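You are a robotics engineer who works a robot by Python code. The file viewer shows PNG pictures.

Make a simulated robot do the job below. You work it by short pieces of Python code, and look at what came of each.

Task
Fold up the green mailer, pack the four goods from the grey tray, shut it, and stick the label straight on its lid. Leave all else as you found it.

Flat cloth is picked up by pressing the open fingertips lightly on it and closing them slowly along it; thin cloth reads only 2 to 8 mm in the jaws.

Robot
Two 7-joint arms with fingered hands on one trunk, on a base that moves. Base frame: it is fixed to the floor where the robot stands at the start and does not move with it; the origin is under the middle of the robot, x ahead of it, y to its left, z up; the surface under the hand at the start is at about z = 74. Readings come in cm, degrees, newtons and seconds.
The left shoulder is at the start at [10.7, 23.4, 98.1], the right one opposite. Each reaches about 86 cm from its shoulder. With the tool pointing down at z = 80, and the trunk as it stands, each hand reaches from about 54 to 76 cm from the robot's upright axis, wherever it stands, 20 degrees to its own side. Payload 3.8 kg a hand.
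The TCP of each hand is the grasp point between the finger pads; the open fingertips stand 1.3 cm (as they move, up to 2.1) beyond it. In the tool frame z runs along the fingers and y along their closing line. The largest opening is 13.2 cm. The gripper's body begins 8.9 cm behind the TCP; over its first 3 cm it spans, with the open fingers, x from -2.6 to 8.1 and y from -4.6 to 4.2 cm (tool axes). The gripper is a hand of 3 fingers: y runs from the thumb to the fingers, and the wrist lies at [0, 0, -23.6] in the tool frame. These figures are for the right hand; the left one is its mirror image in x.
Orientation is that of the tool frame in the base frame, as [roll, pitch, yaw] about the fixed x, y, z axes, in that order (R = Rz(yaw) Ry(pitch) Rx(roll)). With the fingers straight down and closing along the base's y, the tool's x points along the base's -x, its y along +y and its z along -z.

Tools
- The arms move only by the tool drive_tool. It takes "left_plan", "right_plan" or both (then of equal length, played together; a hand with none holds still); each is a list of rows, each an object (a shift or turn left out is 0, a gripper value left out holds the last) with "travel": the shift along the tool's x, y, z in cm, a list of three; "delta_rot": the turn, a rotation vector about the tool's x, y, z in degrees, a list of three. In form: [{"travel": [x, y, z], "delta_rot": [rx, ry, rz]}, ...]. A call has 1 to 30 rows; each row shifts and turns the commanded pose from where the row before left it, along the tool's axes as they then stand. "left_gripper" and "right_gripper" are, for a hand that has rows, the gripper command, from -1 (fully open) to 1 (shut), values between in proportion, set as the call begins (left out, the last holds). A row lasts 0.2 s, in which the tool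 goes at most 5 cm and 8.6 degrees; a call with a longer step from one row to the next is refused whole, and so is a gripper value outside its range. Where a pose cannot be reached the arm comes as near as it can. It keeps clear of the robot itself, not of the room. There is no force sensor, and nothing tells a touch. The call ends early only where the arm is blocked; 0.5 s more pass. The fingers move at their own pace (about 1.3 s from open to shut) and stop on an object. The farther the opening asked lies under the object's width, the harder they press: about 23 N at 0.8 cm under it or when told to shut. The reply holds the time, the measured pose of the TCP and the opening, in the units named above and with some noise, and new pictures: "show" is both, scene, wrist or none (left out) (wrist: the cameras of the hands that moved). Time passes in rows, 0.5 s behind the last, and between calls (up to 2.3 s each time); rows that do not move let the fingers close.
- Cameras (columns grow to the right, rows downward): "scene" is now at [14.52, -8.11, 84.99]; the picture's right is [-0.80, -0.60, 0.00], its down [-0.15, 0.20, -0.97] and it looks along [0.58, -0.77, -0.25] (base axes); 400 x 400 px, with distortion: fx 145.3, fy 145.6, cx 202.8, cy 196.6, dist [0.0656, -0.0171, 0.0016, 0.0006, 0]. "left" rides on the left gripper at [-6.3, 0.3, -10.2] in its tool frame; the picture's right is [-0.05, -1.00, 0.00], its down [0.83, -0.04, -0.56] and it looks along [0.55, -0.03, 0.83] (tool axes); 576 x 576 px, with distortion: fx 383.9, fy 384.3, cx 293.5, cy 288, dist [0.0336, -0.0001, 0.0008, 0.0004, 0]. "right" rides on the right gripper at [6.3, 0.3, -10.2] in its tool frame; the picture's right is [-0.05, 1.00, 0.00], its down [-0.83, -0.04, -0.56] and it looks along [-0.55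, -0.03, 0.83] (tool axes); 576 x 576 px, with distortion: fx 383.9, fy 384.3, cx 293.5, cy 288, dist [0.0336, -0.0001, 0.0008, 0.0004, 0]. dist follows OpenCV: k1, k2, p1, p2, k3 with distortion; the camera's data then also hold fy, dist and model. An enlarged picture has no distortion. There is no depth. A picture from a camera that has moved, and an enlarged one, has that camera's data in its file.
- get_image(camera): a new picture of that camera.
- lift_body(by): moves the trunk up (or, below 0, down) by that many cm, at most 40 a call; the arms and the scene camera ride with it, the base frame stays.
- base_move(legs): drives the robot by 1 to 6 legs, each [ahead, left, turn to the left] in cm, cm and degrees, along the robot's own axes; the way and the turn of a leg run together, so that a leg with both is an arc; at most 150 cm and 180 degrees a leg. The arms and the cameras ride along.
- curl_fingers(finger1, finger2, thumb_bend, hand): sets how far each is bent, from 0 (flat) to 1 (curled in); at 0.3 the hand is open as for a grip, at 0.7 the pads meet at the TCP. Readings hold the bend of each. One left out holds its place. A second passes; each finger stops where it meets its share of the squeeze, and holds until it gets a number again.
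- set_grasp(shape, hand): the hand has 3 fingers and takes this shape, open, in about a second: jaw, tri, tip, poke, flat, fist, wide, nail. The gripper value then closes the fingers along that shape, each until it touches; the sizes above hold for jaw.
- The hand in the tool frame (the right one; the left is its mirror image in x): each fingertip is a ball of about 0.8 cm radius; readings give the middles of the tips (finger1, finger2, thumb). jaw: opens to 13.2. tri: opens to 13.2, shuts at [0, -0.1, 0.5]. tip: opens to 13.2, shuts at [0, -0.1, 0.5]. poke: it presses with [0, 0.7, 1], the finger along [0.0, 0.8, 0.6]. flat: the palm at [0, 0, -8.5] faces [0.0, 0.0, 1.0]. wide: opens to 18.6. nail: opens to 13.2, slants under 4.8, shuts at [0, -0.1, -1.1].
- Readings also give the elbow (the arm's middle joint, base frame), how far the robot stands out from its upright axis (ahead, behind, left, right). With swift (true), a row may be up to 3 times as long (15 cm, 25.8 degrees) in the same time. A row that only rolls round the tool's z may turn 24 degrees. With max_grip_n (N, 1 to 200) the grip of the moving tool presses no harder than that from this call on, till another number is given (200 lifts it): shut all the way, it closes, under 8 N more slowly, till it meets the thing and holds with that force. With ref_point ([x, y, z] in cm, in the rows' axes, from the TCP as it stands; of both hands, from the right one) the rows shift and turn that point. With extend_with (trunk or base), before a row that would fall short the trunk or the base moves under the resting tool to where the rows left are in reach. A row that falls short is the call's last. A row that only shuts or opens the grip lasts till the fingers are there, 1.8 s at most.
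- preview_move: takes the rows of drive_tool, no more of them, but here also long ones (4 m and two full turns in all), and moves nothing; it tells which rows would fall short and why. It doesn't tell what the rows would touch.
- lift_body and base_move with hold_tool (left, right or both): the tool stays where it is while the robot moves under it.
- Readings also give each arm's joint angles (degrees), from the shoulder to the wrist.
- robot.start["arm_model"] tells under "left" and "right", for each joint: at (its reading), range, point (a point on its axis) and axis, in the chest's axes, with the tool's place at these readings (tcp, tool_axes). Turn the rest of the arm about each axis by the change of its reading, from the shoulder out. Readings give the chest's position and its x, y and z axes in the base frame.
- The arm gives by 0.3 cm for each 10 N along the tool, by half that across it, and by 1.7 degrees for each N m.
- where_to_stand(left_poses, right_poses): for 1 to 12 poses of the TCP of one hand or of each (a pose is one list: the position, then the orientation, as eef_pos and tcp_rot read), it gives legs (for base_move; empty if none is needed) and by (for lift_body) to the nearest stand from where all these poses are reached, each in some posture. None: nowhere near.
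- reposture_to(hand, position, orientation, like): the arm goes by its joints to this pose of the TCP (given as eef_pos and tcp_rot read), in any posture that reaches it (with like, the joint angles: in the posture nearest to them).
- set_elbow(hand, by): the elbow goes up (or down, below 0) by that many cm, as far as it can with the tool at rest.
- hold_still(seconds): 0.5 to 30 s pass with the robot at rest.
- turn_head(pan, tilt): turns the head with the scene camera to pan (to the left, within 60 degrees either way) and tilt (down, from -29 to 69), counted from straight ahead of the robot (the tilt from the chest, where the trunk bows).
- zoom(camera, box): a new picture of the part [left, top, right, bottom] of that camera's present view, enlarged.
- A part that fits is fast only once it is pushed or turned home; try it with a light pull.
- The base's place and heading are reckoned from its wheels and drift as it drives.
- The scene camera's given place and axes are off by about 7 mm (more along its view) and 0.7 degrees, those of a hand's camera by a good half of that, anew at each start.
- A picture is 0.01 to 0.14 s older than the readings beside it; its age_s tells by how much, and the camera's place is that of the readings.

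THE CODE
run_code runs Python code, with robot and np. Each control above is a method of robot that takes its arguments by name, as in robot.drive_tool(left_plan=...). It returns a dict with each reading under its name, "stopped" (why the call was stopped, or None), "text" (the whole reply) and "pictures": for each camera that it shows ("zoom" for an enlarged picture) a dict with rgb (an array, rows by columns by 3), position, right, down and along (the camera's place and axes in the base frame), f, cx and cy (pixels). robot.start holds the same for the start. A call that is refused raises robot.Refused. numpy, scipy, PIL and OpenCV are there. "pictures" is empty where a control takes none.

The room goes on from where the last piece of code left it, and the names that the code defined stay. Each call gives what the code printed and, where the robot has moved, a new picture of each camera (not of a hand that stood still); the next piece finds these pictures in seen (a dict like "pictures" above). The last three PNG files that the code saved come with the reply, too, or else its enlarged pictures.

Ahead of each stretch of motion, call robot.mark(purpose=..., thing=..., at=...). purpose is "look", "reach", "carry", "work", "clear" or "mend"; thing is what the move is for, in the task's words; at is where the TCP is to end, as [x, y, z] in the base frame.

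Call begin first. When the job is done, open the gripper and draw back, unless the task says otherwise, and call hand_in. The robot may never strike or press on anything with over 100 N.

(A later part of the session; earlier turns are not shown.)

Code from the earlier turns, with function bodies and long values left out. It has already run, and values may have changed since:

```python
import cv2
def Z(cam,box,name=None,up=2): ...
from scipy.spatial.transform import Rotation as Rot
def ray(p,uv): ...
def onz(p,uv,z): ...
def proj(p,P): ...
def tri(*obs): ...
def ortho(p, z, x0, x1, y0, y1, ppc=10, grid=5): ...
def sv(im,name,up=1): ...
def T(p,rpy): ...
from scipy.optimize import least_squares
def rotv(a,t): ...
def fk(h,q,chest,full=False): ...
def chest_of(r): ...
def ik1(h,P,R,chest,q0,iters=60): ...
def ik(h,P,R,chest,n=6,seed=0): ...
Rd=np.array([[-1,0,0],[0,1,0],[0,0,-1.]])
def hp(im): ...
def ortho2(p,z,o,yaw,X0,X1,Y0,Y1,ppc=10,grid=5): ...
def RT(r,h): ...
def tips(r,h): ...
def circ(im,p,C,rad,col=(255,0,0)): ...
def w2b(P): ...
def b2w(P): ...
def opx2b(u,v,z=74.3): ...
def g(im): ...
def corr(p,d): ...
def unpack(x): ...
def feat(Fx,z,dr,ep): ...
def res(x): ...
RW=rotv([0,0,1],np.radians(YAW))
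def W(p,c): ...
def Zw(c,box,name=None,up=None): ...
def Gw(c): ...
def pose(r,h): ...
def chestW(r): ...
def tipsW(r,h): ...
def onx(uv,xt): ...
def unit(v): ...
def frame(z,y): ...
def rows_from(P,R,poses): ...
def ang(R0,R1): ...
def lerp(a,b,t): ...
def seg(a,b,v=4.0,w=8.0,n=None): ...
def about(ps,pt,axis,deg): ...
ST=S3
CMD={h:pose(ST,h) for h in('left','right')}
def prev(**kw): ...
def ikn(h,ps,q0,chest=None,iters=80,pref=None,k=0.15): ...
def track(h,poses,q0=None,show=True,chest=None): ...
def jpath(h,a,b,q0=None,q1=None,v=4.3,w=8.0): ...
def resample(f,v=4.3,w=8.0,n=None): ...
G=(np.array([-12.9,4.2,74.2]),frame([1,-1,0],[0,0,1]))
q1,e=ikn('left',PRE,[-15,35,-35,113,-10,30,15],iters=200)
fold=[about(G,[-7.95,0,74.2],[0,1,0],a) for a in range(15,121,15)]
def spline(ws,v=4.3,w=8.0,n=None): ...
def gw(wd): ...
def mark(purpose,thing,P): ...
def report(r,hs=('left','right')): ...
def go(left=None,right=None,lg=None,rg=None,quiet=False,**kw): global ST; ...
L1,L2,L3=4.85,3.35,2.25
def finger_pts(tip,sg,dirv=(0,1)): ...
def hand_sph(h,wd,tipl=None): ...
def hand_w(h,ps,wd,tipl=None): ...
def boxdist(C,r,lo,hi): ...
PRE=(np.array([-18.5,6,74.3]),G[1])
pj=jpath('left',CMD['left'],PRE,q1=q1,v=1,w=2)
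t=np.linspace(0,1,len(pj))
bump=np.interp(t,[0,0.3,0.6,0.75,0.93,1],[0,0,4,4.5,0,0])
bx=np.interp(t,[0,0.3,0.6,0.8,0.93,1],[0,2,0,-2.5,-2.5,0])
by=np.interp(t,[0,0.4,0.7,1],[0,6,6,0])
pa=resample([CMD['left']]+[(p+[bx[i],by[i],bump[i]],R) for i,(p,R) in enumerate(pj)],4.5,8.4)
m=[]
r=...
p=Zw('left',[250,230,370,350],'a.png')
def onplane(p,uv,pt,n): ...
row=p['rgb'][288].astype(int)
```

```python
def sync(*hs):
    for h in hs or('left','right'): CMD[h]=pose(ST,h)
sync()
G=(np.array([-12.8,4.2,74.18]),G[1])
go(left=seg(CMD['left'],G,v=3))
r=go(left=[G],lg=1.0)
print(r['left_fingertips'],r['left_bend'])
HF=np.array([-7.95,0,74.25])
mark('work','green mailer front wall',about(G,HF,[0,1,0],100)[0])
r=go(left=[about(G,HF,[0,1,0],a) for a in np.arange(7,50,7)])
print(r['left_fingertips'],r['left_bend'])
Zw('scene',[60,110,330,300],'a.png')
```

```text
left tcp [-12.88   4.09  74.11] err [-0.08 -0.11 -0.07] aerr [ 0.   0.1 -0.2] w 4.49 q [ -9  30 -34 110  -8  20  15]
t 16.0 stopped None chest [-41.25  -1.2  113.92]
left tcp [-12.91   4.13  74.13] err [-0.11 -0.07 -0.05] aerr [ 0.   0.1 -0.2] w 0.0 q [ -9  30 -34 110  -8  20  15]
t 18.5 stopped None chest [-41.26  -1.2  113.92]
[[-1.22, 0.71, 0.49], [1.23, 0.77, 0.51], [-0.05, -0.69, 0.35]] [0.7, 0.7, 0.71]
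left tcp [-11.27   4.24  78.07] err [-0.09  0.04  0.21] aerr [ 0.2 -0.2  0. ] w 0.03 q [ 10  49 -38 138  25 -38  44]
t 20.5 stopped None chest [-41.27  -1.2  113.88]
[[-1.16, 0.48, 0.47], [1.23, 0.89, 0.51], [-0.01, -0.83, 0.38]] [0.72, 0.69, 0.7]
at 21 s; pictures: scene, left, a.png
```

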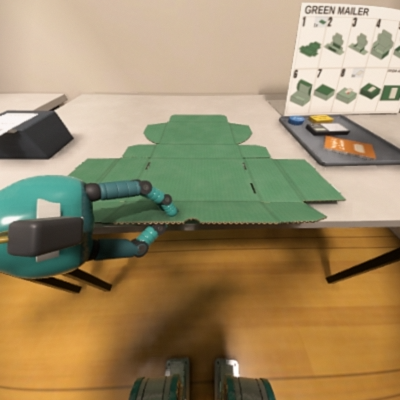

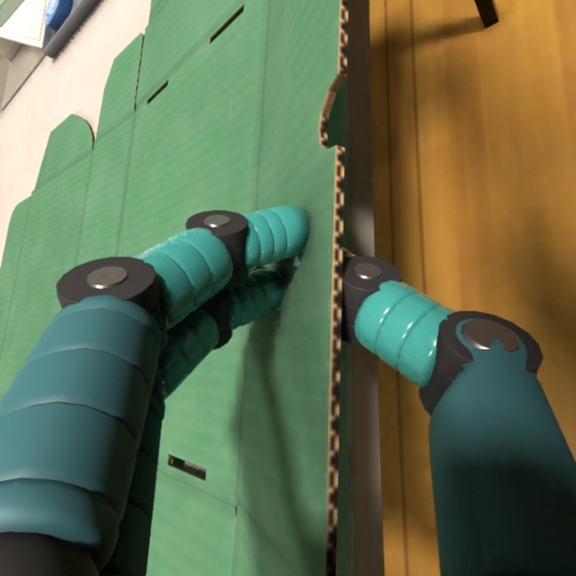

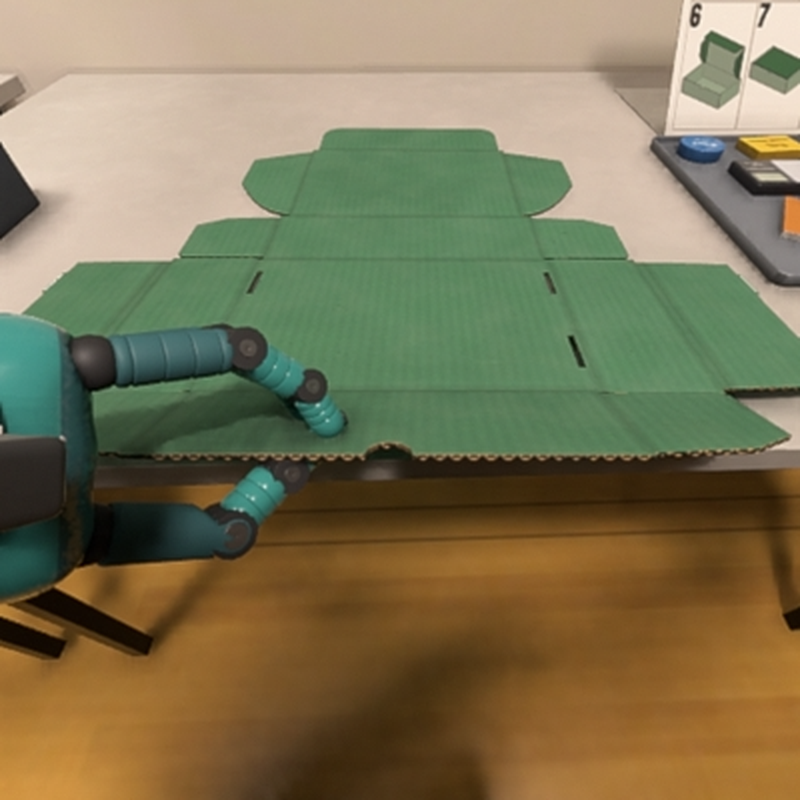

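```python
def flat_panels():
    P={}
    P['base']=(None,None,None,[(-7.95,-12.3),(7.95,-12.3),(7.95,12.3),(-7.95,12.3)])
    P['F']=('base',(-7.95,0),(0,1,0),[(-7.95,-12.05),(-15.25,-12.05),(-15.25,12.05),(-7.95,12.05)])
    P['B']=('base',(7.95,0),(0,-1,0),[(7.95,-12.05),(15.3,-12.05),(15.3,12.05),(7.95,12.05)])
    P['lid']=('B',(15.3,0),(0,-1,0),[(15.3,-11.2),(30.75,-11.3),(30.75,11.3),(15.3,11.2)])
    P['tuck']=('lid',(30.75,0),(0,-1,0),[(30.75,-10.75),(35.5,-10.75),(36.9,-10.2),(37.5,-8.8),(37.5,8.8),(36.9,10.2),(35.5,10.75),(30.75,10.75)])
    for sd,s_ in(('L',1),('R',-1)):
        for w,sx in(('F',-1),('B',1)):
            P['e'+w+sd]=(w,(0,12.05*s_),(s_,0,0),[(sx*x,s_*y) for x,y in[(8.3,12.05),(8.3,19.2),(8.6,19.5),(13.5,19.5),(14.75,17.1),(15.1,12.05)]])
        P['f'+sd]=('lid',(0,11.15*s_),(s_,0,0),[(x,s_*y) for x,y in[(15.4,11.15),(16,13),(17.5,14.7),(22.2,17.6),(27.95,17.6),(30.1,11.15)]])
        P['o'+sd]=('base',(0,12.3*s_),(s_,0,0),[(x,s_*y) for x,y in[(-7.9,12.3),(-8.05,19.65),(8.05,19.65),(7.9,12.3)]])
        P['s'+sd]=('o'+sd,(0,19.65*s_),(s_,0,0),[(x,s_*y) for x,y in[(-7.65,19.65),(-7.65,20.3),(7.65,20.3),(7.65,19.65)]])
        P['i'+sd]=('s'+sd,(0,20.3*s_),(s_,0,0),[(x,s_*y) for x,y in[(-7.62,20.3),(-7.35,27.45),(7.35,27.45),(7.62,20.3)]])
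    return P
PAN=flat_panels()
BX={k:0. for k in PAN if k!='base'};BX.update(x=0.,y=0.,z=74.15,rx=0.,ry=0.,rz=0.)
def frames(b):
    Fm={'base':(Rot.from_euler('xyz',[b['rx'],b['ry'],b['rz']],degrees=True).as_matrix(),np.array([b['x'],b['y'],b['z']]))}
    for k,(par,pt,ax,_) in PAN.items():
        if par is None: continue
        R,t=Fm[par];Ri=rotv(ax,np.radians(b[k]));p=np.array([pt[0],pt[1],0.])
        Fm[k]=(R@Ri,t+R@(p-Ri@p))
    return Fm
def bp(b,k,x,y,n=0,Fm=None):
    R,t=(Fm or frames(b))[k];return R@np.array([x,y,n])+t
def draw(p,b,name=None,up=2,extra=()):
    im=cv2.resize(p['rgb'],None,fx=up,fy=up,interpolation=cv2.INTER_CUBIC);Fm=frames(b)
    def pl(Pts,col):
        Pts=np.array(Pts);v=Pts-p['position'];dep=v@p['along'];ok=(dep>1)&(np.hypot(v@p['right'],v@p['down'])/np.maximum(dep,1e-3)<1.8)
        uv=(proj(p,Pts)+0.5)*up-0.5
        for i in range(len(Pts)-1):
            if ok[i] and ok[i+1]: cv2.line(im,tuple(np.round(uv[i]).astype(int)),tuple(np.round(uv[i+1]).astype(int)),col,1,cv2.LINE_AA)
    for k,(par,pt,ax,ol) in PAN.items():
        V=[bp(b,k,x,y,0,Fm) for x,y in ol+[ol[0]]]
        pl([V[i]+(V[i+1]-V[i])*t for i in range(len(ol)) for t in np.linspace(0,1,6)],(255,40,40))
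    for y in(-11.7,11.7):
        for x in(-5.7,2.7): pl([bp(b,'base',x,y,0,Fm),bp(b,'base',x+3,y,0,Fm)],(255,255,0))
    for e in extra: pl(e,(0,0,255))
    if name: sv(im,name)
    return im
def fit(b,free,obs,pri=None):
    # obs: (pic,uv,panel,x,y[,n]); uv in that picture's pixels
    def rs(v):
        bb=dict(b);bb.update(zip(free,v));Fm=frames(bb);o=[]
        for ob in obs:
            p,uv,k=ob[:3];Pp=bp(bb,k,*ob[3:5],ob[5] if len(ob)>5 else 0,Fm)
            o+=list(np.cross(ray(p,uv)[0],Pp-p['position']))
        o+=[(bb[k]-b[k])*(pri or {}).get(k,0.002) for k in free]
        return np.array(o)
    so=least_squares(rs,[b[k] for k in free]);bb=dict(b);bb.update(zip(free,[float(v) for v in so.x]))
    print({k:round(bb[k],1) for k in free},'res',np.linalg.norm(so.fun[:3*len(obs)].reshape(-1,3),axis=1))
    return bb
for a0,a1 in((56,92),(99,128)):
    r=go(left=[about(G,HF,[0,1,0],a) for a in np.arange(a0,a1,7)])
    print(r['left_fingertips'],r['left_bend'])
zA=Zw('scene',[60,90,330,280],'a.png')
```

```text
left tcp [-7.89  4.25 79.17] err [0.04 0.05 0.07] aerr [ 0.2 -0.  -0.1] w 0.02 q [ 37  52 -36 123  77 -61  55]
t 22.3 stopped None chest [-41.27  -1.2  113.88]
[[-1.16, 0.48, 0.47], [1.23, 0.89, 0.51], [-0.01, -0.83, 0.38]] [0.72, 0.69, 0.7]
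left tcp [-4.9   4.08 78.83] err [ 0.19 -0.12  0.66] aerr [-0.6  0.1  0. ] w 0.08 q [ 50  43 -38  91 107 -80  54]
t 23.6 stopped None chest [-41.26  -1.2  113.88]
[[-1.16, 0.48, 0.47], [1.22, 0.89, 0.35], [0.05, -0.9, 0.37]] [0.72, 0.7, 0.7]
at 24 s; pictures: scene, left, a.png
```

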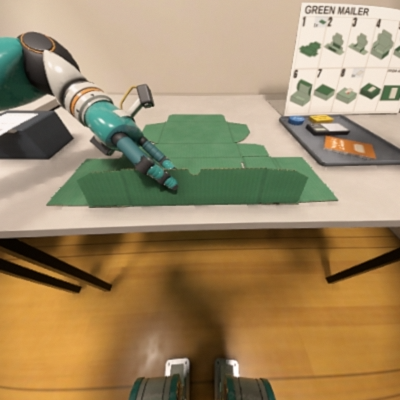

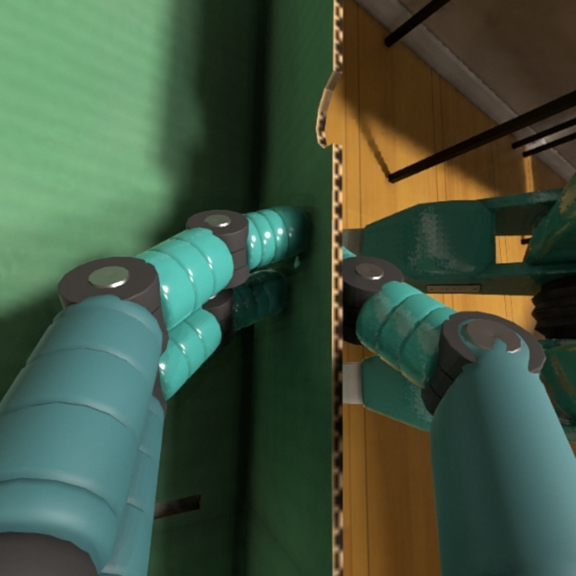

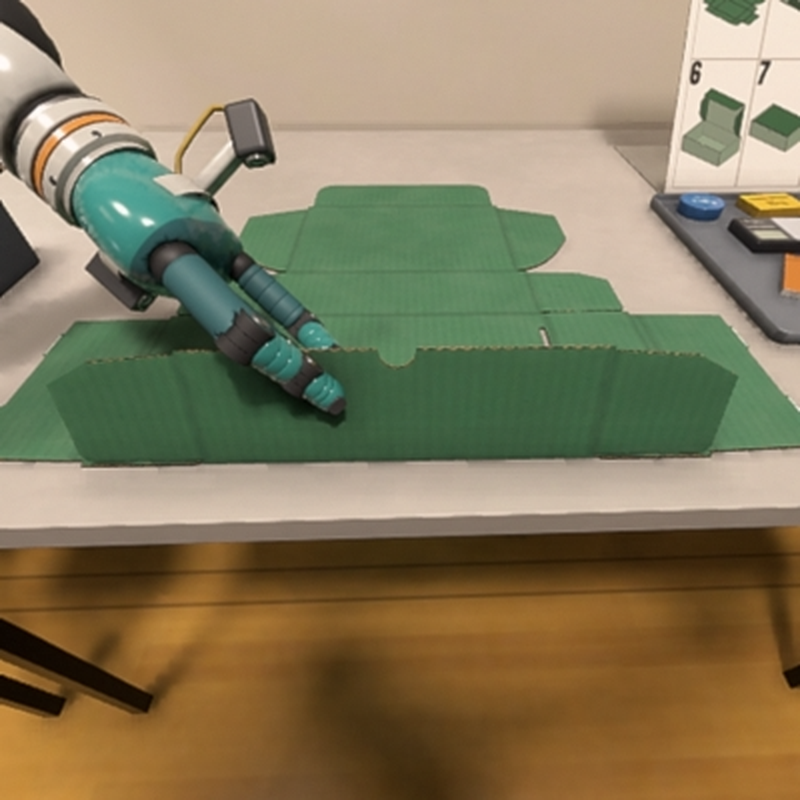

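```python
h2=lambda u,v:[(u+0.5)/2-0.5,(v+0.5)/2-0.5]
b=dict(BX,F=110)
b=fit(b,['x','y','rz','F'],[(zA,h2(737,376),'eFR',-13.5,-19.5),(zA,h2(49,381),'eFL',-13.5,19.5),(zA,h2(615,346),'F',-15.25,-12.05),(zA,h2(173,352),'F',-15.25,12.05),(zA,h2(720,316),'iR',7.35,-27.45),(zA,h2(75,322),'iL',7.35,27.45),(zA,h2(612,281),'eBR',13.5,-19.5),(zA,h2(556,215),'fR',27.95,-17.6)])
draw(zA,b,'a.png');BX=b
```

```text
{'x': 1.5, 'y': -0.0, 'rz': 0.7, 'F': 107.9} res [0.01 0.12 0.12 0.11 0.14 0.29 0.36 0.17]
at 24 s; pictures: a.png
```

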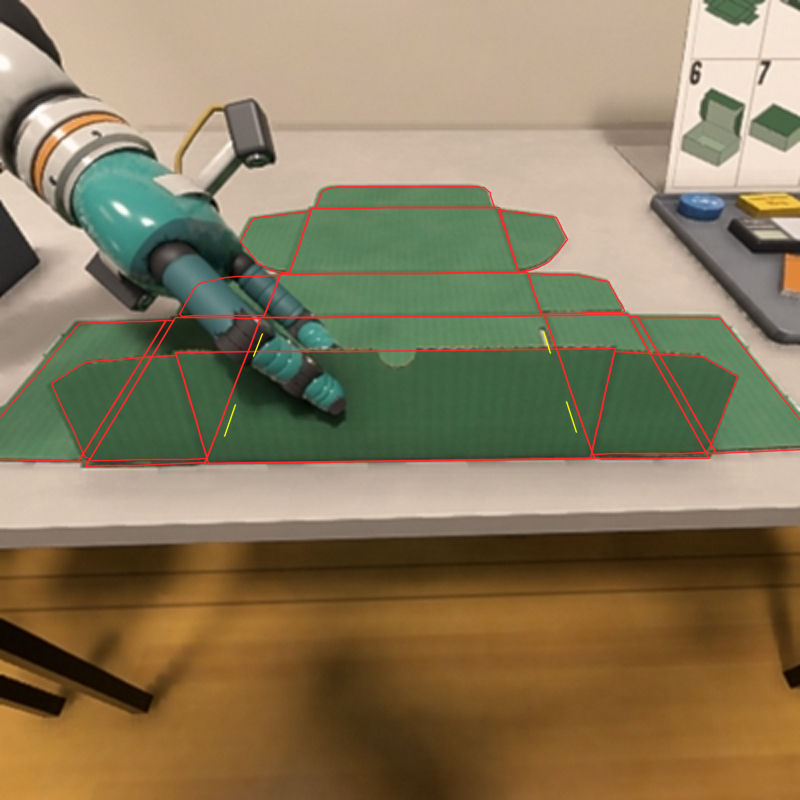

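```python
G90=about((G[0]+[1.5,0,0],G[1]),HF+[1.5,0,0],[0,1,0],86)
mark('work','green mailer front wall',G90[0])
r=go(left=seg(CMD['left'],G90,w=7),lg=gw(5.5))
zA=Zw('scene',[60,90,330,280],'a.png')
```

```text
left tcp [-7.15  4.1  79.21] err [-0.29 -0.1   0.13] aerr [-0.2  0.2  0.1] w 5.63 q [ 36  52 -36 124  73 -58  53]
t 25.2 stopped None chest [-41.26  -1.2  113.88]
at 25 s; pictures: scene, left, a.png
```

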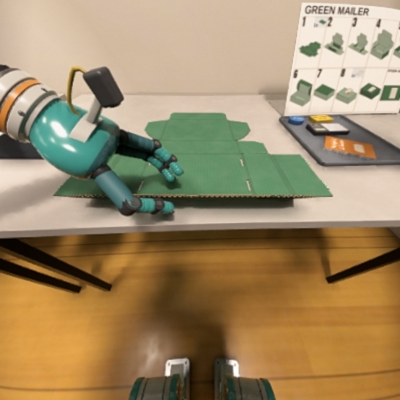

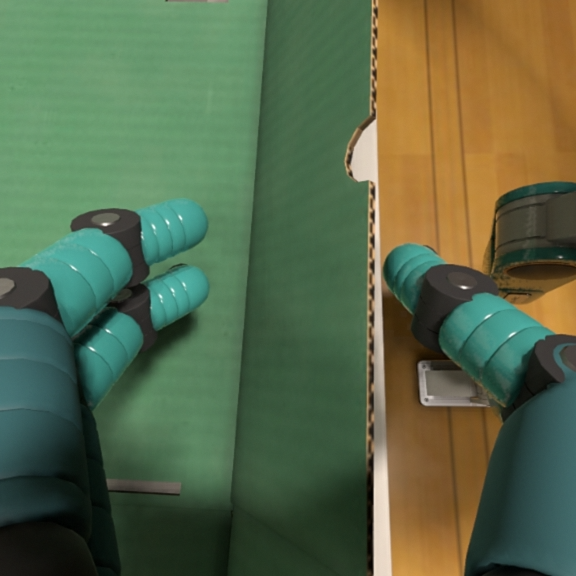

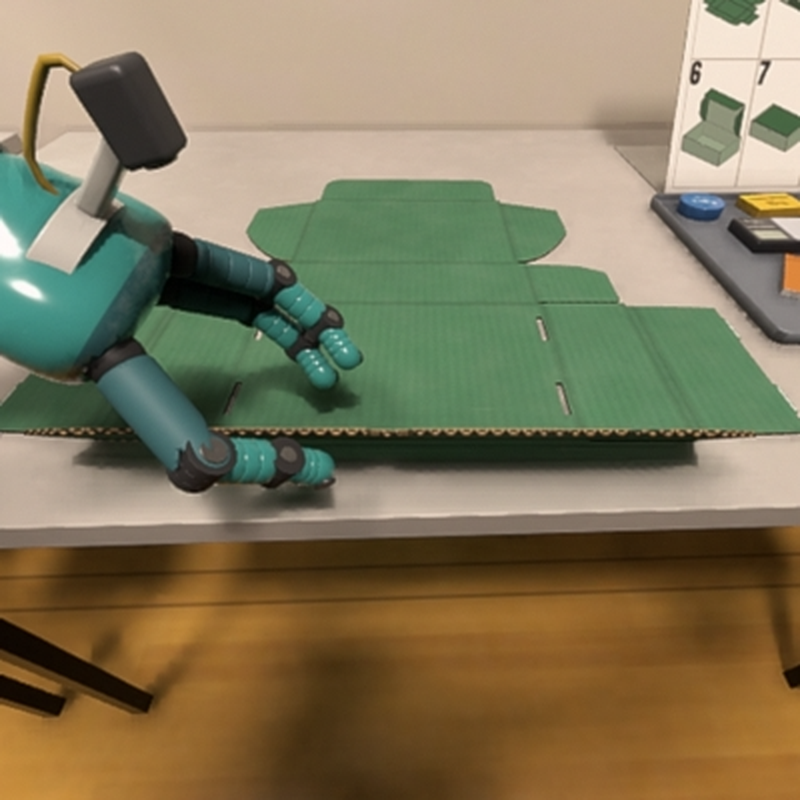

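```python
pl=W(seen['left'],'left')
b=fit(dict(BX,F=70),['x','y','rz','F'],[(zA,h2(714,309),'iR',7.35,-27.45,.14),(zA,h2(608,273),'eBR',13.5,-19.5,.14),(zA,h2(557,210),'fR',27.95,-17.6,.14),(zA,h2(257,209),'fL',27.95,17.6,.14),(zA,h2(560,383),'base',-2.7,-11.7,.14),(zA,h2(238,383),'base',-2.7,11.7,.14),(pl,[374,113],'F',-15.25,-1.05),(pl,[372,182],'F',-15.25,1.05),(pl,[180,488],'base',-5.7,11.7,.14),(zA,h2(396,433),'F',-15.25,0)])
draw(zA,b,'a.png');draw(pl,b,'b.png');BX=b
```

```text
{'x': 3.1, 'y': 0.1, 'rz': -0.1, 'F': 51.7} res [0.08 0.2  0.11 0.19 0.21 0.26 0.11 0.2  0.19 0.28]
at 25 s; pictures: a.png, b.png
```

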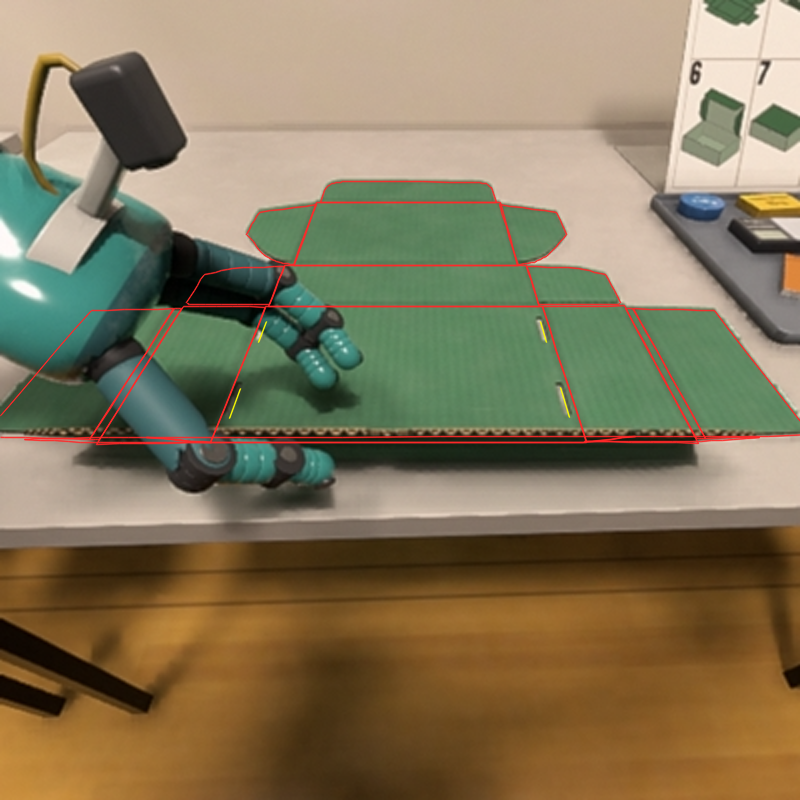

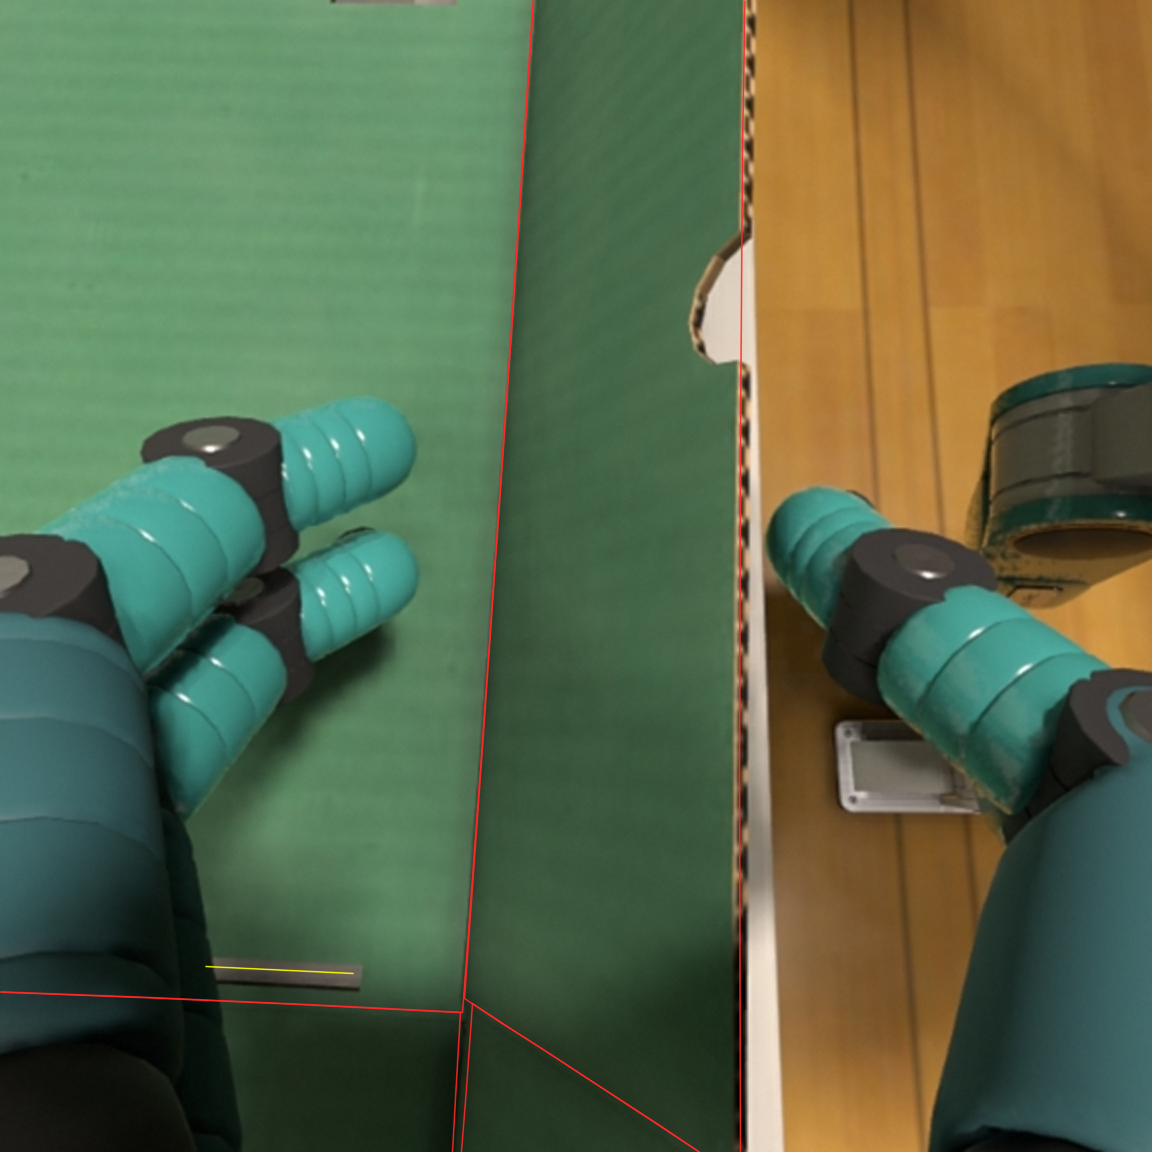

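```python
def hand_sph(h,wd,tipl=None):
    sx=1 if h=='right' else -1;S=[]
    tl=tipl or [(1.2,wd/2+0.8,0.5),(-1.2,wd/2+0.8,0.5),(0,-wd/2-0.85,0.42)]
    for i,t in enumerate(tl):
        sg=1 if i<2 else -1
        a=np.radians(6-46*(7.45-sg*t[1])/6.65)
        pts=finger_pts(t,sg,(sg*np.sin(a),np.cos(a)))
        for (a,b,r0,r1,nm) in((pts[0],pts[1],1.05,1.0,'prox'),(pts[1],pts[2],0.95,0.88,'mid'),(pts[2],pts[3],0.85,0.8,'dist')):
            for u in np.linspace(0,1,6): S.append((a+(b-a)*u,r0+(r1-r0)*u,('f1','f2','th')[i]+nm))
    for y in(-1.9,0,1.9):
        for z in(-11.3,-13): S.append((np.array([0,y,z]),2.8,'palm'))
    for z in(-16,-19): S.append((np.array([0,0,z]),3.4,'neck'))
    S.append((np.array([0,0,-23.6]),4.5,'wrist'))
    for u in np.linspace(0,1,3): S.append((np.array([sx*(6.8+1.6*u),0.3,-11-2.4*u]),1.6,'cam'))
    S.append((np.array([sx*4.3,0,-12.5]),1.4,'cam'));S.append((np.array([sx*6.5,0,-16]),1.2,'cable'))
    for z in(-12.5,-14,-15.5): S.append((np.array([-sx*3.7,0,z]),1.2,'plug'))
    return np.array([a for a,b,c in S]),np.array([b for a,b,c in S]),[c for a,b,c in S]
def poly_dist(Q,ol):
    V=np.array(ol,float);Wn=np.roll(V,-1,0);E=Wn-V
    D=Q[:,None,:]-V[None];t=np.clip((D*E).sum(2)/(E*E).sum(1),0,1)
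    d=np.linalg.norm(D-t[...,None]*E,axis=2).min(1)
    cr=E[None,:,0]*D[...,1]-E[None,:,1]*D[...,0]
    ins=(cr>=-1e-9).all(1)|(cr<=1e-9).all(1)
    return np.where(ins,0,d)
def clear(h,ps,wd,b,tipl=None,thr=1.0,skip=()):
    C,r,n=hand_w(h,ps,wd,tipl);Fm=frames(b);out={}
    for k,(par,pt,ax,ol) in PAN.items():
        if k in skip: continue
        R,t=Fm[k];L=(C-t)@R;d=np.hypot(poly_dist(L[:,:2],ol),np.maximum(np.abs(L[:,2])-0.14,0))-r
        i=d.argmin()
        if d[i]<thr: out[k]=(round(float(d[i]),1),n[i]+('+' if L[i,2]>0 else '-'))
    for k,lo,hi in OBST:
        d=boxdist(C,r,lo,hi);i=d.argmin()
        if d[i]<thr: out[k]=(round(float(d[i]),1),n[i])
    return out
OBST=[('table',[-10.6,-78,71],[60,54,74]),('tray',[5.3,-52,74],[34,-28.8,76.5]),('card',[35,-80,74],[50,-31,106]),('printer',[7,33,74],[26,48,82.5]),('head',[-34,-7,92],[-22,4,104])]
def hh(pl,wl,pr,wr):
    A,ra,na=hand_w('left',pl,wl);B,rb,nb=hand_w('right',pr,wr)
    d=np.linalg.norm(A[:,None]-B[None],axis=2)-ra[:,None]-rb[None];i,j=np.unravel_index(d.argmin(),d.shape)
    return round(float(d.min()),1),na[i],nb[j]
sync()
RP=(np.array([7.5,-7,75.4]),Rd)
pr_=spline([CMD['right'],([3,-14,90],Rd),([7.5,-7,79],Rd)])
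qs=track('right',pr_[::2]+[RP]);prev(right=pr_+[RP])
TH=np.array([0,-7.5,0.44]);RL=G90[1]
def thumb_at(th,r_=6.0): return bp(dict(BX,F=th),'F',-7.95-r_,4.0,-0.95)-RL@TH,RL
ths=[60,70,80,90,100,110,120,130,140,150,160,168]
qs=track('left',[thumb_at(t) for t in ths[::2]+[168]])
for t in ths: print(t,clear('left',thumb_at(t),13.2,dict(BX,F=t)),clear('right',RP,4,dict(BX,F=t)),hh(thumb_at(t),13.2,RP,4))
```

```text
[ -7.6 -42.3 111.1] [-27 112  70 105 -64 105 122] e0.0 elb [-33. -55. 126.] wr [ -8. -42. 135.]
[ -5.4 -35.  107.4] [-26 121  62 111 -61  92 131] e0.0 elb [-30. -52. 128.] wr [ -5. -35. 131.]
[ -3.1 -28.1 102.9] [-31 133  60 112 -60  79 138] e0.0 elb [-25. -48. 131.] wr [ -3. -28. 127.]
[ -0.6 -21.8  97.8] [-37 147  59 109 -60  68 143] e0.0 elb [-20. -43. 131.] wr [ -1. -22. 121.]
[  2.  -16.   92.2] [-53 147  71 103 -69  67 151] e7.0 elb [-17. -44. 127.] wr [  2. -23. 118.]
[  4.7 -11.   86. ] [-63 147  76  96 -77  64 156] e16.1 elb [-16. -45. 123.] wr [  5. -26. 114.]
[ 7.5 -7.  79. ] [-66 147  74  91 -81  58 160] e25.6 elb [-16. -45. 122.] wr [  6. -29. 112.]
[ 7.5 -7.  75.4] [-66 147  70  91 -83  53 161] e27.8 elb [-16. -45. 122.] wr [  6. -30. 110.]
right hand would fall short: row 8, 9, 10, 11, 12, 13, 14 (row 8: joint 1, 2 at its end (1 is at the shoulder); short by 1.7 cm and 0.0 degrees; another posture of the arm reaches the last pose; with extend_with the robot looks for a place from which the rows are in reach)
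right fingertips at the last pose, as now bent (base frame): [[47.4, -45.2, 74.9], [49.7, -45.8, 74.9], [44.7, -59.9, 75.0]]
[-1.2  4.4 79.7] [ 43  50 -36 113  80 -60  47] e0.0 elb [-22.  44.  94.] wr [-2. 21. 96.]
[ 0.6  4.4 80.7] [ 46  50 -35 110  82 -61  46] e0.0 elb [-21.  43.  95.] wr [-1. 21. 97.]
[ 2.7  4.4 81.1] [ 48  49 -35 106  84 -62  44] e0.0 elb [-19.  42.  95.] wr [ 2. 21. 98.]
[ 4.8  4.4 80.7] [ 50  47 -36 101  85 -63  41] e0.0 elb [-18.  41.  95.] wr [ 4. 21. 97.]
[ 6.6  4.4 79.6] [ 52  45 -36  96  86 -63  37] e0.0 elb [-17.  40.  95.] wr [ 5. 21. 96.]
[ 7.9  4.4 77.9] [ 53  43 -37  90  87 -63  33] e0.0 elb [-17.  39.  94.] wr [ 7. 21. 95.]
[ 8.3  4.4 77.2] [ 53  42 -37  88  87 -62  31] e0.0 elb [-17.  39.  94.] wr [ 7. 21. 94.]
60 {'F': (-0.9, 'thmid+')} {'base': (-0.2, 'f1dist+'), 'table': (0.1, 'f1dist')} (3.3, 'f2dist', 'f1prox')
70 {'F': (-0.7, 'thmid-')} {'base': (-0.2, 'f1dist+'), 'table': (0.1, 'f1dist')} (3.4, 'f2dist', 'f1prox')
80 {'F': (-0.4, 'thmid-')} {'base': (-0.2, 'f1dist+'), 'table': (0.1, 'f1dist')} (3.6, 'f2dist', 'f2prox')
90 {'F': (-0.2, 'thdist-')} {'base': (-0.2, 'f1dist+'), 'table': (0.1, 'f1dist')} (3.6, 'f2dist', 'f2prox')
100 {'F': (-0.0, 'thdist-')} {'base': (-0.2, 'f1dist+'), 'table': (0.1, 'f1dist')} (3.8, 'f2dist', 'f2prox')
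110 {'F': (-0.0, 'thdist-')} {'base': (-0.2, 'f1dist+'), 'table': (0.1, 'f1dist')} (4.1, 'f2dist', 'f2prox')
120 {'F': (-0.0, 'thdist-')} {'base': (-0.2, 'f1dist+'), 'table': (0.1, 'f1dist')} (4.5, 'f2dist', 'f2prox')
130 {'F': (-0.0, 'thdist-')} {'base': (-0.2, 'f1dist+'), 'table': (0.1, 'f1dist')} (5.0, 'f2dist', 'f2prox')
140 {'F': (-0.0, 'thdist-')} {'base': (-0.2, 'f1dist+'), 'table': (0.1, 'f1dist')} (5.5, 'f2dist', 'f2prox')
150 {'F': (0.0, 'thdist-')} {'base': (-0.2, 'f1dist+'), 'table': (0.1, 'f1dist')} (6.0, 'f2dist', 'f2prox')
160 {'F': (0.0, 'thdist-')} {'base': (-0.2, 'f1dist+'), 'table': (0.1, 'f1dist')} (6.5, 'f2dist', 'f2prox')
168 {'F': (0.0, 'thdist-')} {'base': (-0.2, 'f1dist+'), 'table': (0.1, 'f1dist')} (6.9, 'f2dist', 'f2prox')
at 25 s; pictures: scene
```

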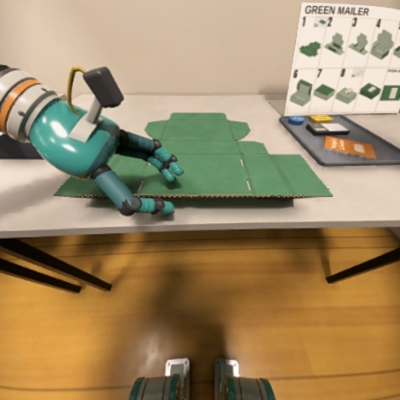

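```python
def sols(h,ps,n=30,seed=0):
    rng=np.random.default_rng(seed);out=[]
    for k in range(n):
        sg=1 if h=='right' else -1
        q0=[rng.uniform(20,90),rng.uniform(25,60),sg*rng.uniform(10,70),rng.uniform(50,110),rng.uniform(-140,140),rng.uniform(-90,90),rng.uniform(-150,150)]
        q,e=ikn(h,ps,q0,iters=80)
        if e<0.1 and not any(np.abs(q-o).max()<40 for o in out): out.append(q)
    return out
print('press');[print(np.round(q),fk('right',q,chestW(ST),True)[2][3]) for q in sols('right',RP)]
for nm,y in(('thumb below',[0,0,1]),('fingers below',[0,0,-1])):
    FK_=(np.array([19,-16,79.]),frame([0.35,0.8,-0.45],y))
    print(nm)
    for q in sols('right',FK_,12):
        path=[about(FK_,[5,0,74],[0,-1,0],a) for a in range(0,141,10)]
        qs=track('right',path,q0=q,show=False);es=[np.linalg.norm(fk('right',a,chestW(ST))[0]-p[0]) for a,p in zip(qs,path)]
        print(np.round(q),'->',np.round(qs[7]),np.round(qs[-1]),round(max(es),1))
```

```text
press
[  77.   31.  -60.   82. -116.   90.  152.] [ -8.87 -32.   100.12]
[ 73.  29. -54.  82.  59. -94. -30.] [ -9.65 -31.49  98.4 ]
[  58.    5.  -18.   81.   19. -114.  -55.] [-16.19 -22.57  89.51]
[ 107.   34. -107.   83.   98.  -57.  -23.] [ -4.9  -29.21 114.74]
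thumb below
[ 75.  57. -83.  69.  -7.  33.  75.] -> [ 19.  47. -21. 103. -16.  31.  -2.] [ 24.  28. -24.  59. -21. 100. -79.] 0.0
[  90.   -6.  111.   68.  -17. -103. -120.] -> [  19.   -0.   23.  103.   96.  -73. -141.] [  34.   -2.   47.   42.  105. -115. -172.] 7.7
[ 48.  27.  -2.  67. -97.  68. 109.] -> [ 16.  11.  13. 103. -74.  61.  37.] [ 22.  24. -16.  59. -28. 102. -75.] 0.0
[  94.   54. -120.   68. -139.  -38. -134.] -> [  22.   52.  -28.  100. -164.  -34. -172.] [  45.   14.  -48.    9. -164. -115. -172.] 15.8
[ 52.   8.  29.  68.  55. -88. -78.] -> [  19.    1.   23.  103.   96.  -72. -141.] [  34.   -2.   47.   42.  105. -115. -172.] 7.7
[ 52.  42. -29.  68. 109. -51. -73.] -> [  16.   13.   11.  103.  108.  -58. -144.] [  34.   -2.   47.   42.  105. -115. -172.] 7.7
fingers below
[  99.   -1.  132.   68.  145.   98. -131.] -> [  95.  -13.  147.  119.  164.  115. -172.] [ 69.  17. 147.  48. 115. 115.  53.] 53.9
[  49.   15.   18.   68. -115.   81.  -74.] -> [  19.    1.   23.  103.  -84.   72. -141.] [  34.   -2.   47.   42.  -75.  115. -172.] 7.7
[  83.   57.  -97.   69.   12.   33. -117.] -> [  15.   16.    8.  103.  -69.   56. -145.] [  34.   -2.   47.   42.  -75.  115. -172.] 7.7
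at 25 s; pictures: none, as the robot has not moved
```

```python
RP=(np.array([7.5,-7,75.4]),Rd)
RA=(np.array([7.0,-10,84.]),Rd)
qT,e=ikn('right',RA,[77,31,-60,82,-116,90,152],pref=[70,40,-55,82,-110,85,150]);print(qT,e)
q0=np.array(ST['right_joint angles'])
for t in np.linspace(0,1,11):
    p,R,pts,_=fk('right',q0+(qT-q0)*t,chestW(ST),True);print(p,R[:,2],pts[3],hh(CMD['left'],5.5,(p,R),13.2),clear('right',(p,R),13.2,BX,thr=5))
pa=jpath('right',CMD['right'],RA,q1=qT);print(len(pa))
qs=track('right',pa[::2]+[RA,RP]);r=prev(right=pa+[RP])
```

```text
[  83.52   40.54  -59.32   92.75 -105.59   95.2   155.61] 1.660594512018192e-05
[ -8.55 -46.12 112.8 ] [ 0. -0. -1.] [-34.47 -55.32 124.65] (47.3, 'cam', 'f2dist') {}
[ -8.81 -49.87 109.8 ] [ 0.03  0.05 -1.  ] [-36.37 -56.63 121.46] (49.9, 'cam', 'f1dist') {}
[ -8.48 -51.96 105.51] [ 0.04  0.11 -0.99] [-36.99 -57.49 117.45] (51.1, 'cam', 'f1dist') {}
[ -7.22 -51.93 100.42] [ 0.04  0.19 -0.98] [-36.17 -57.72 113.07] (50.4, 'cam', 'f1dist') {}
[ -4.99 -49.58  95.23] [ 0.02  0.26 -0.97] [-33.91 -57.16 108.81] (46.9, 'f2dist', 'f1dist') {}
[ -2.1  -45.03  90.64] [-0.02  0.31 -0.95] [-30.38 -55.71 105.16] (41.5, 'f2dist', 'f1dist') {}
[  0.94 -38.67  87.14] [-0.06  0.33 -0.94] [-25.91 -53.32 102.53] (34.8, 'f2dist', 'f1dist') {}
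[  3.57 -31.2   84.93] [-0.1   0.31 -0.95] [-20.93 -50.02 101.21] (27.5, 'f2dist', 'f1dist') {}
[  5.42 -23.42  83.87] [-0.12  0.24 -0.96] [-15.94 -45.9  101.34] (20.4, 'f2dist', 'f1dist') {'tray': (5.0, 'thdist')}
[  6.45 -16.14  83.66] [-0.09  0.13 -0.99] [-11.45 -41.12 102.91] (14.2, 'f2dist', 'f1dist') {}
[  7. -10.  84.] [-0.  0. -1.] [ -7.87 -35.87 105.73] (9.7, 'f2mid', 'f1dist') {}
16
[ -8.8 -48.8 110.7] [-33 105  75 100 -69 108 118] e0.0 elb [-36. -56. 123.] wr [ -9. -50. 134.]
[ -8.2 -52.2 103.8] [-35  99  65  97 -69  97 122] e0.0 elb [-39. -57. 121.] wr [ -9. -55. 127.]
[ -5.6 -50.2  96.1] [-32 105  45  95 -61  80 122] e0.0 elb [-36. -56. 122.] wr [ -6. -56. 119.]
[ -2.1 -45.   90.5] [-34 123  27  92 -41  61 115] e0.0 elb [-29. -53. 126.] wr [ -2. -52. 113.]
[  1.1 -38.1  86.8] [-47 138  32  89 -29  53 111] e0.0 elb [-21. -48. 127.] wr [  3. -46. 109.]
[  3.8 -30.4  84.7] [-55 147  44  86 -33  52 117] e0.7 elb [-17. -45. 125.] wr [  6. -38. 107.]
[  5.6 -22.1  83.8] [-64 147  62  85 -50  55 132] e6.9 elb [-17. -45. 122.] wr [  7. -34. 108.]
[  6.7 -13.7  83.7] [-66 147  72  88 -68  60 147] e15.4 elb [-16. -45. 122.] wr [  7. -30. 111.]
[  7. -10.  84.] [-66 147  76  92 -78  63 155] e19.7 elb [-16. -45. 122.] wr [  6. -28. 113.]
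[ 7.5 -7.  75.4] [-66 147  70  91 -83  53 161] e27.8 elb [-16. -45. 122.] wr [  6. -30. 110.]
every row is in reach
right fingertips at the last pose, as now bent (base frame): [[47.4, -45.2, 74.9], [49.7, -45.8, 74.9], [44.7, -59.9, 75.0]]
at 25 s; pictures: scene
```

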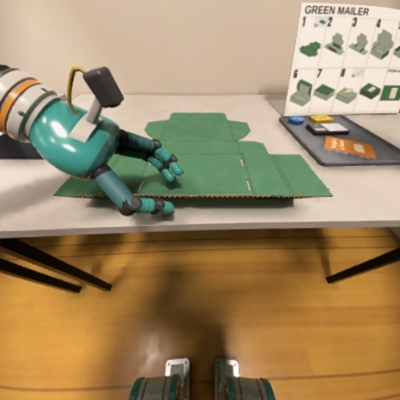

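```python
def repost(h,ps,like):
    global ST
    R=RW@ps[1]
    r=robot.reposture_to(hand=h,position=[float(v) for v in w2b(ps[0])],orientation=[float(v) for v in Rot.from_matrix(R).as_euler('xyz',degrees=True)],like=[float(v) for v in like])
    ST=r;CMD[h]=(np.array(ps[0],float),ps[1]);report(r,[h]);sync(h);return r
mark('reach','green mailer base',RP[0])
RA=(np.array([6.8,-11,86.]),Rd)
repost('right',RA,qT)
r=go(right=spline([CMD['right'],([7.5,-7,78],Rd),([7.5,-7,76.0],Rd)],v=2.5)+[(np.array([7.5,-7,75.35]),Rd)],rg=gw(4))
print(r['right_fingertips'],tipsW(r,'right'))
```

```text
right tcp [  6.84 -10.99  86.  ] err [0.04 0.01 0.  ] aerr [0.1 0.1 0.2] w 13.21 q [  84   43  -58   95 -104   97  156]
t 29.8 stopped None chest [-41.25  -1.21 113.89]
right tcp [ 7.28 -6.91 75.84] err [-0.22  0.09  0.49] aerr [ 0.3 -0.2 -0.2] w 5.45 q [  79   33  -64   83 -113   88  154]
t 31.5 stopped None chest [-41.38  -1.18 113.77]
[[1.21, 3.18, 0.52], [-1.2, 3.21, 0.53], [-0.04, -4.05, 0.56]] [[  6.08  -3.72  75.33]
 [  8.49  -3.7   75.33]
 [  7.31 -10.96  75.26]]
at 32 s; pictures: scene, right
```

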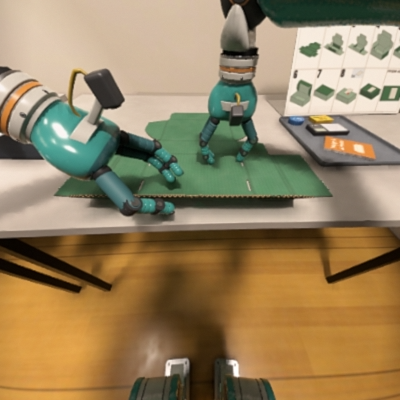

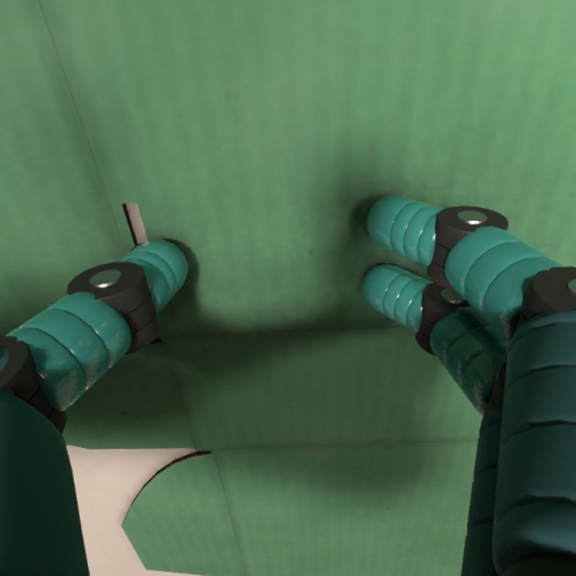

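```python
mark('work','green mailer front wall',thumb_at(150)[0])
r=go(left=seg(CMD['left'],thumb_at(64),n=3)+[thumb_at(t) for t in(78,92,106,120,132,142,150,150,150)],lg=-1.0)
zA=Zw('scene',[60,90,330,280],'a.png');print(tipsW(r,'left'))
r=go(left=[thumb_at(t) for t in(135,120,105,90,75,60)]+[(thumb_at(60)[0]+[-1,0,0],RL)])
zB=Zw('scene',[60,90,330,280],'b.png')
```

```text
left tcp [ 7.45  4.48 78.96] err [0.15 0.11 0.15] aerr [-0.1  0.7  0.2] w 13.13 q [ 53  44 -36  92  87 -64  35]
t 34.4 stopped None chest [-41.38  -1.2  113.76]
[[14.85  3.21 79.88]
 [14.96  4.96 78.14]
 [ 0.08  4.19 78.23]]
left tcp [-1.94  4.41 79.37] err [ 0.31  0.02 -0.33] aerr [ 0.3 -0.1  0.1] w 13.2 q [ 42  50 -36 114  79 -60  48]
t 36.3 stopped None chest [-41.34  -1.19 113.76]
at 36 s; pictures: scene, right, left, a.png, b.png
```

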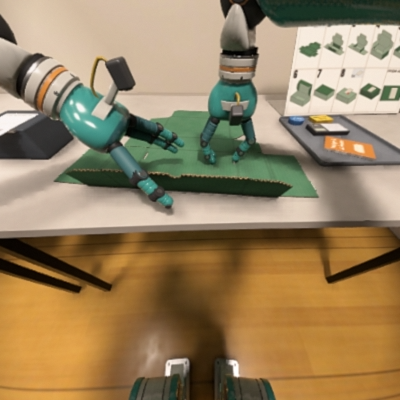

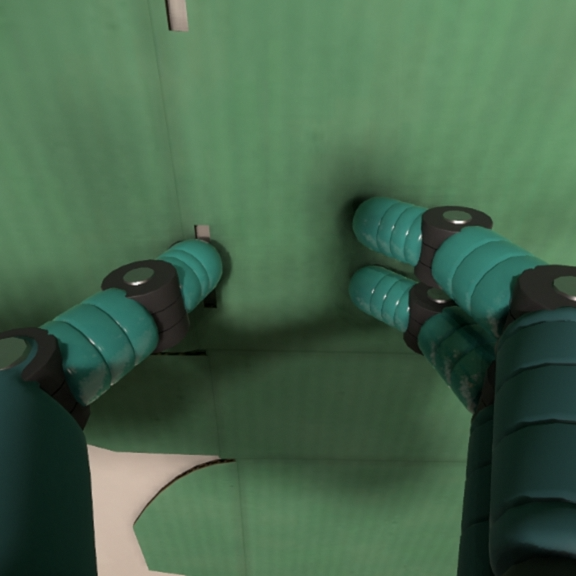

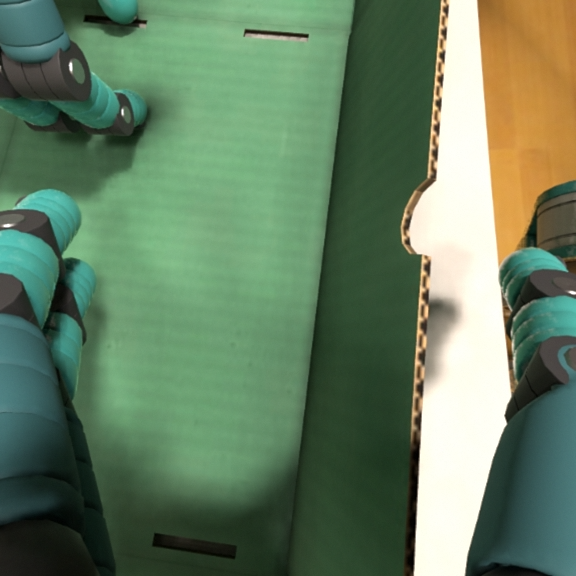

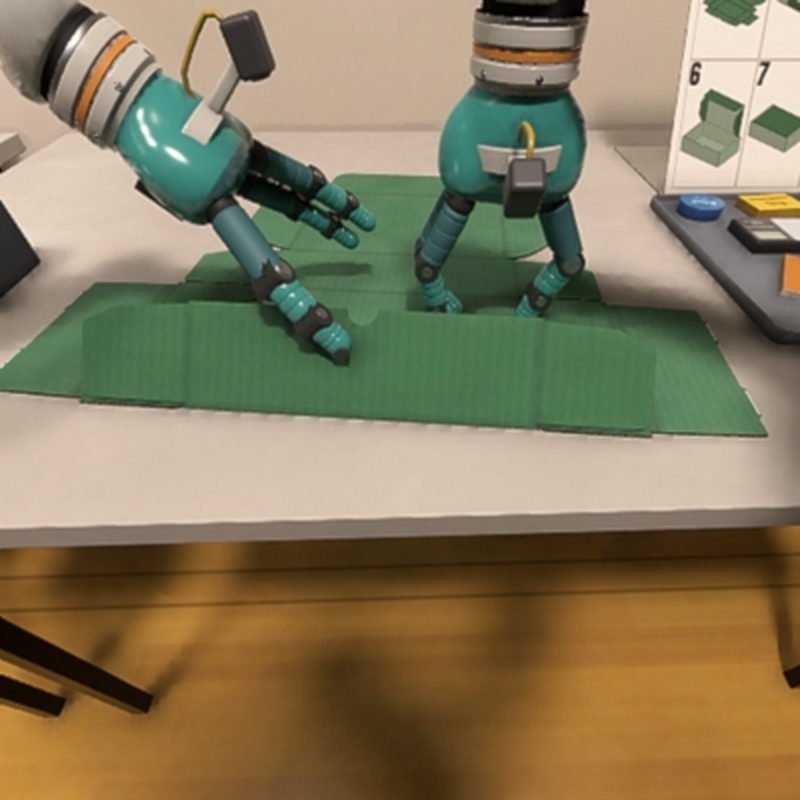

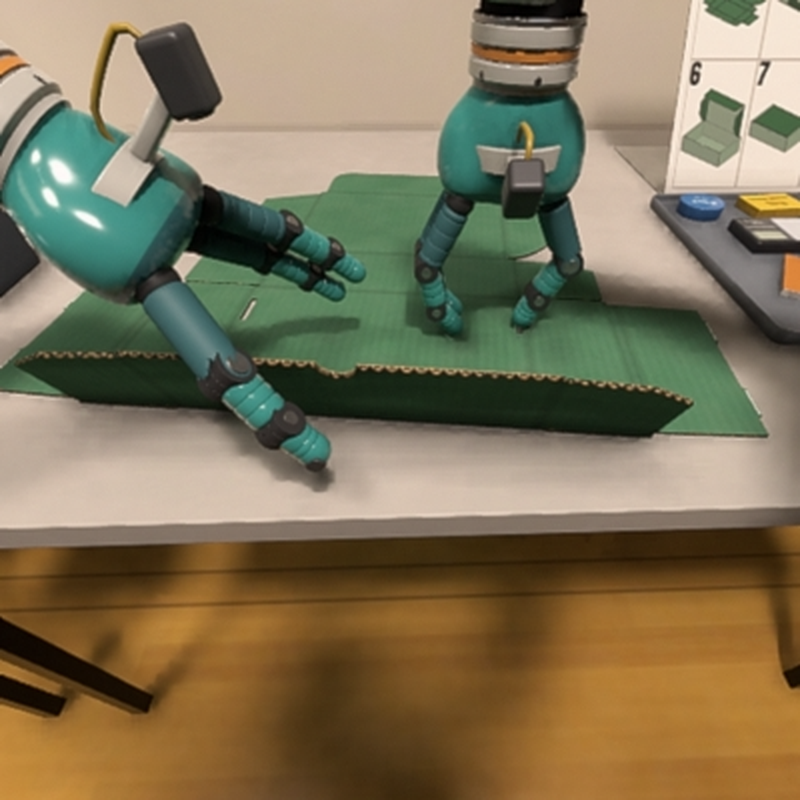

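```python
report(ST);print(tipsW(ST,'right'))
pl=W(seen['left'],'left');pr=W(seen['right'],'right')
b=fit(dict(BX,F=70),['x','y','rz','F'],[(zB,h2(696,311),'iR',7.35,-27.45,.14),(zB,h2(767,434),'iR',-7.35,-27.45,.14),(zB,h2(693,401),'eFR',-13.5,-19.5),(zB,h2(18,360),'eFL',-13.5,19.5),(pl,[433,178],'F',-15.25,-1.05),(pl,[426,255],'F',-15.25,1.05),(pl,[236,551],'base',-5.7,11.7,.14),(pl,[153,540],'base',-2.7,11.7,.14),(pl,[308,37],'base',-5.7,-11.7,.14),(pr,[179,30],'base',-2.7,-11.7,.14),(pr,[203,225],'base',2.7,-11.7,.14),(pr,[133,527],'fR',22.2,-17.6,.14)])
draw(zB,b,'a.png');draw(pr,b,'b.png',1.5);BX=b
b2=fit(dict(BX,F=130),['F'],[(zA,h2(655,344),'eFR',-13.5,-19.5,-.14),(zA,h2(83,320),'eFL',-13.5,19.5,-.14),(zA,h2(189,300),'F',-15.25,12.05,-.14)])
```

```text
left tcp [-1.94  4.41 79.37] err [ 0.31  0.02 -0.33] aerr [ 0.3 -0.1  0.1] w 13.2 q [ 42  50 -36 114  79 -60  48]
right tcp [ 7.5  -6.89 75.74] err [0.   0.11 0.39] aerr [ 0.2 -0.2 -0.3] w 3.98 q [  79   32  -64   83 -113   88  154]
t 36.3 stopped None chest [-41.34  -1.19 113.76]
[[ 6.3  -4.09 75.29]
 [ 8.71 -4.16 75.24]
 [ 7.48 -9.81 75.3 ]]
{'x': 4.9, 'y': 2.4, 'rz': -4.9, 'F': 69.8} res [0.09 0.29 0.1  0.41 0.22 0.21 0.2  0.13 0.2  0.1  0.13 0.18]
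{'F': 135.6} res [0.65 0.37 0.36]
at 36 s; pictures: a.png, b.png
```

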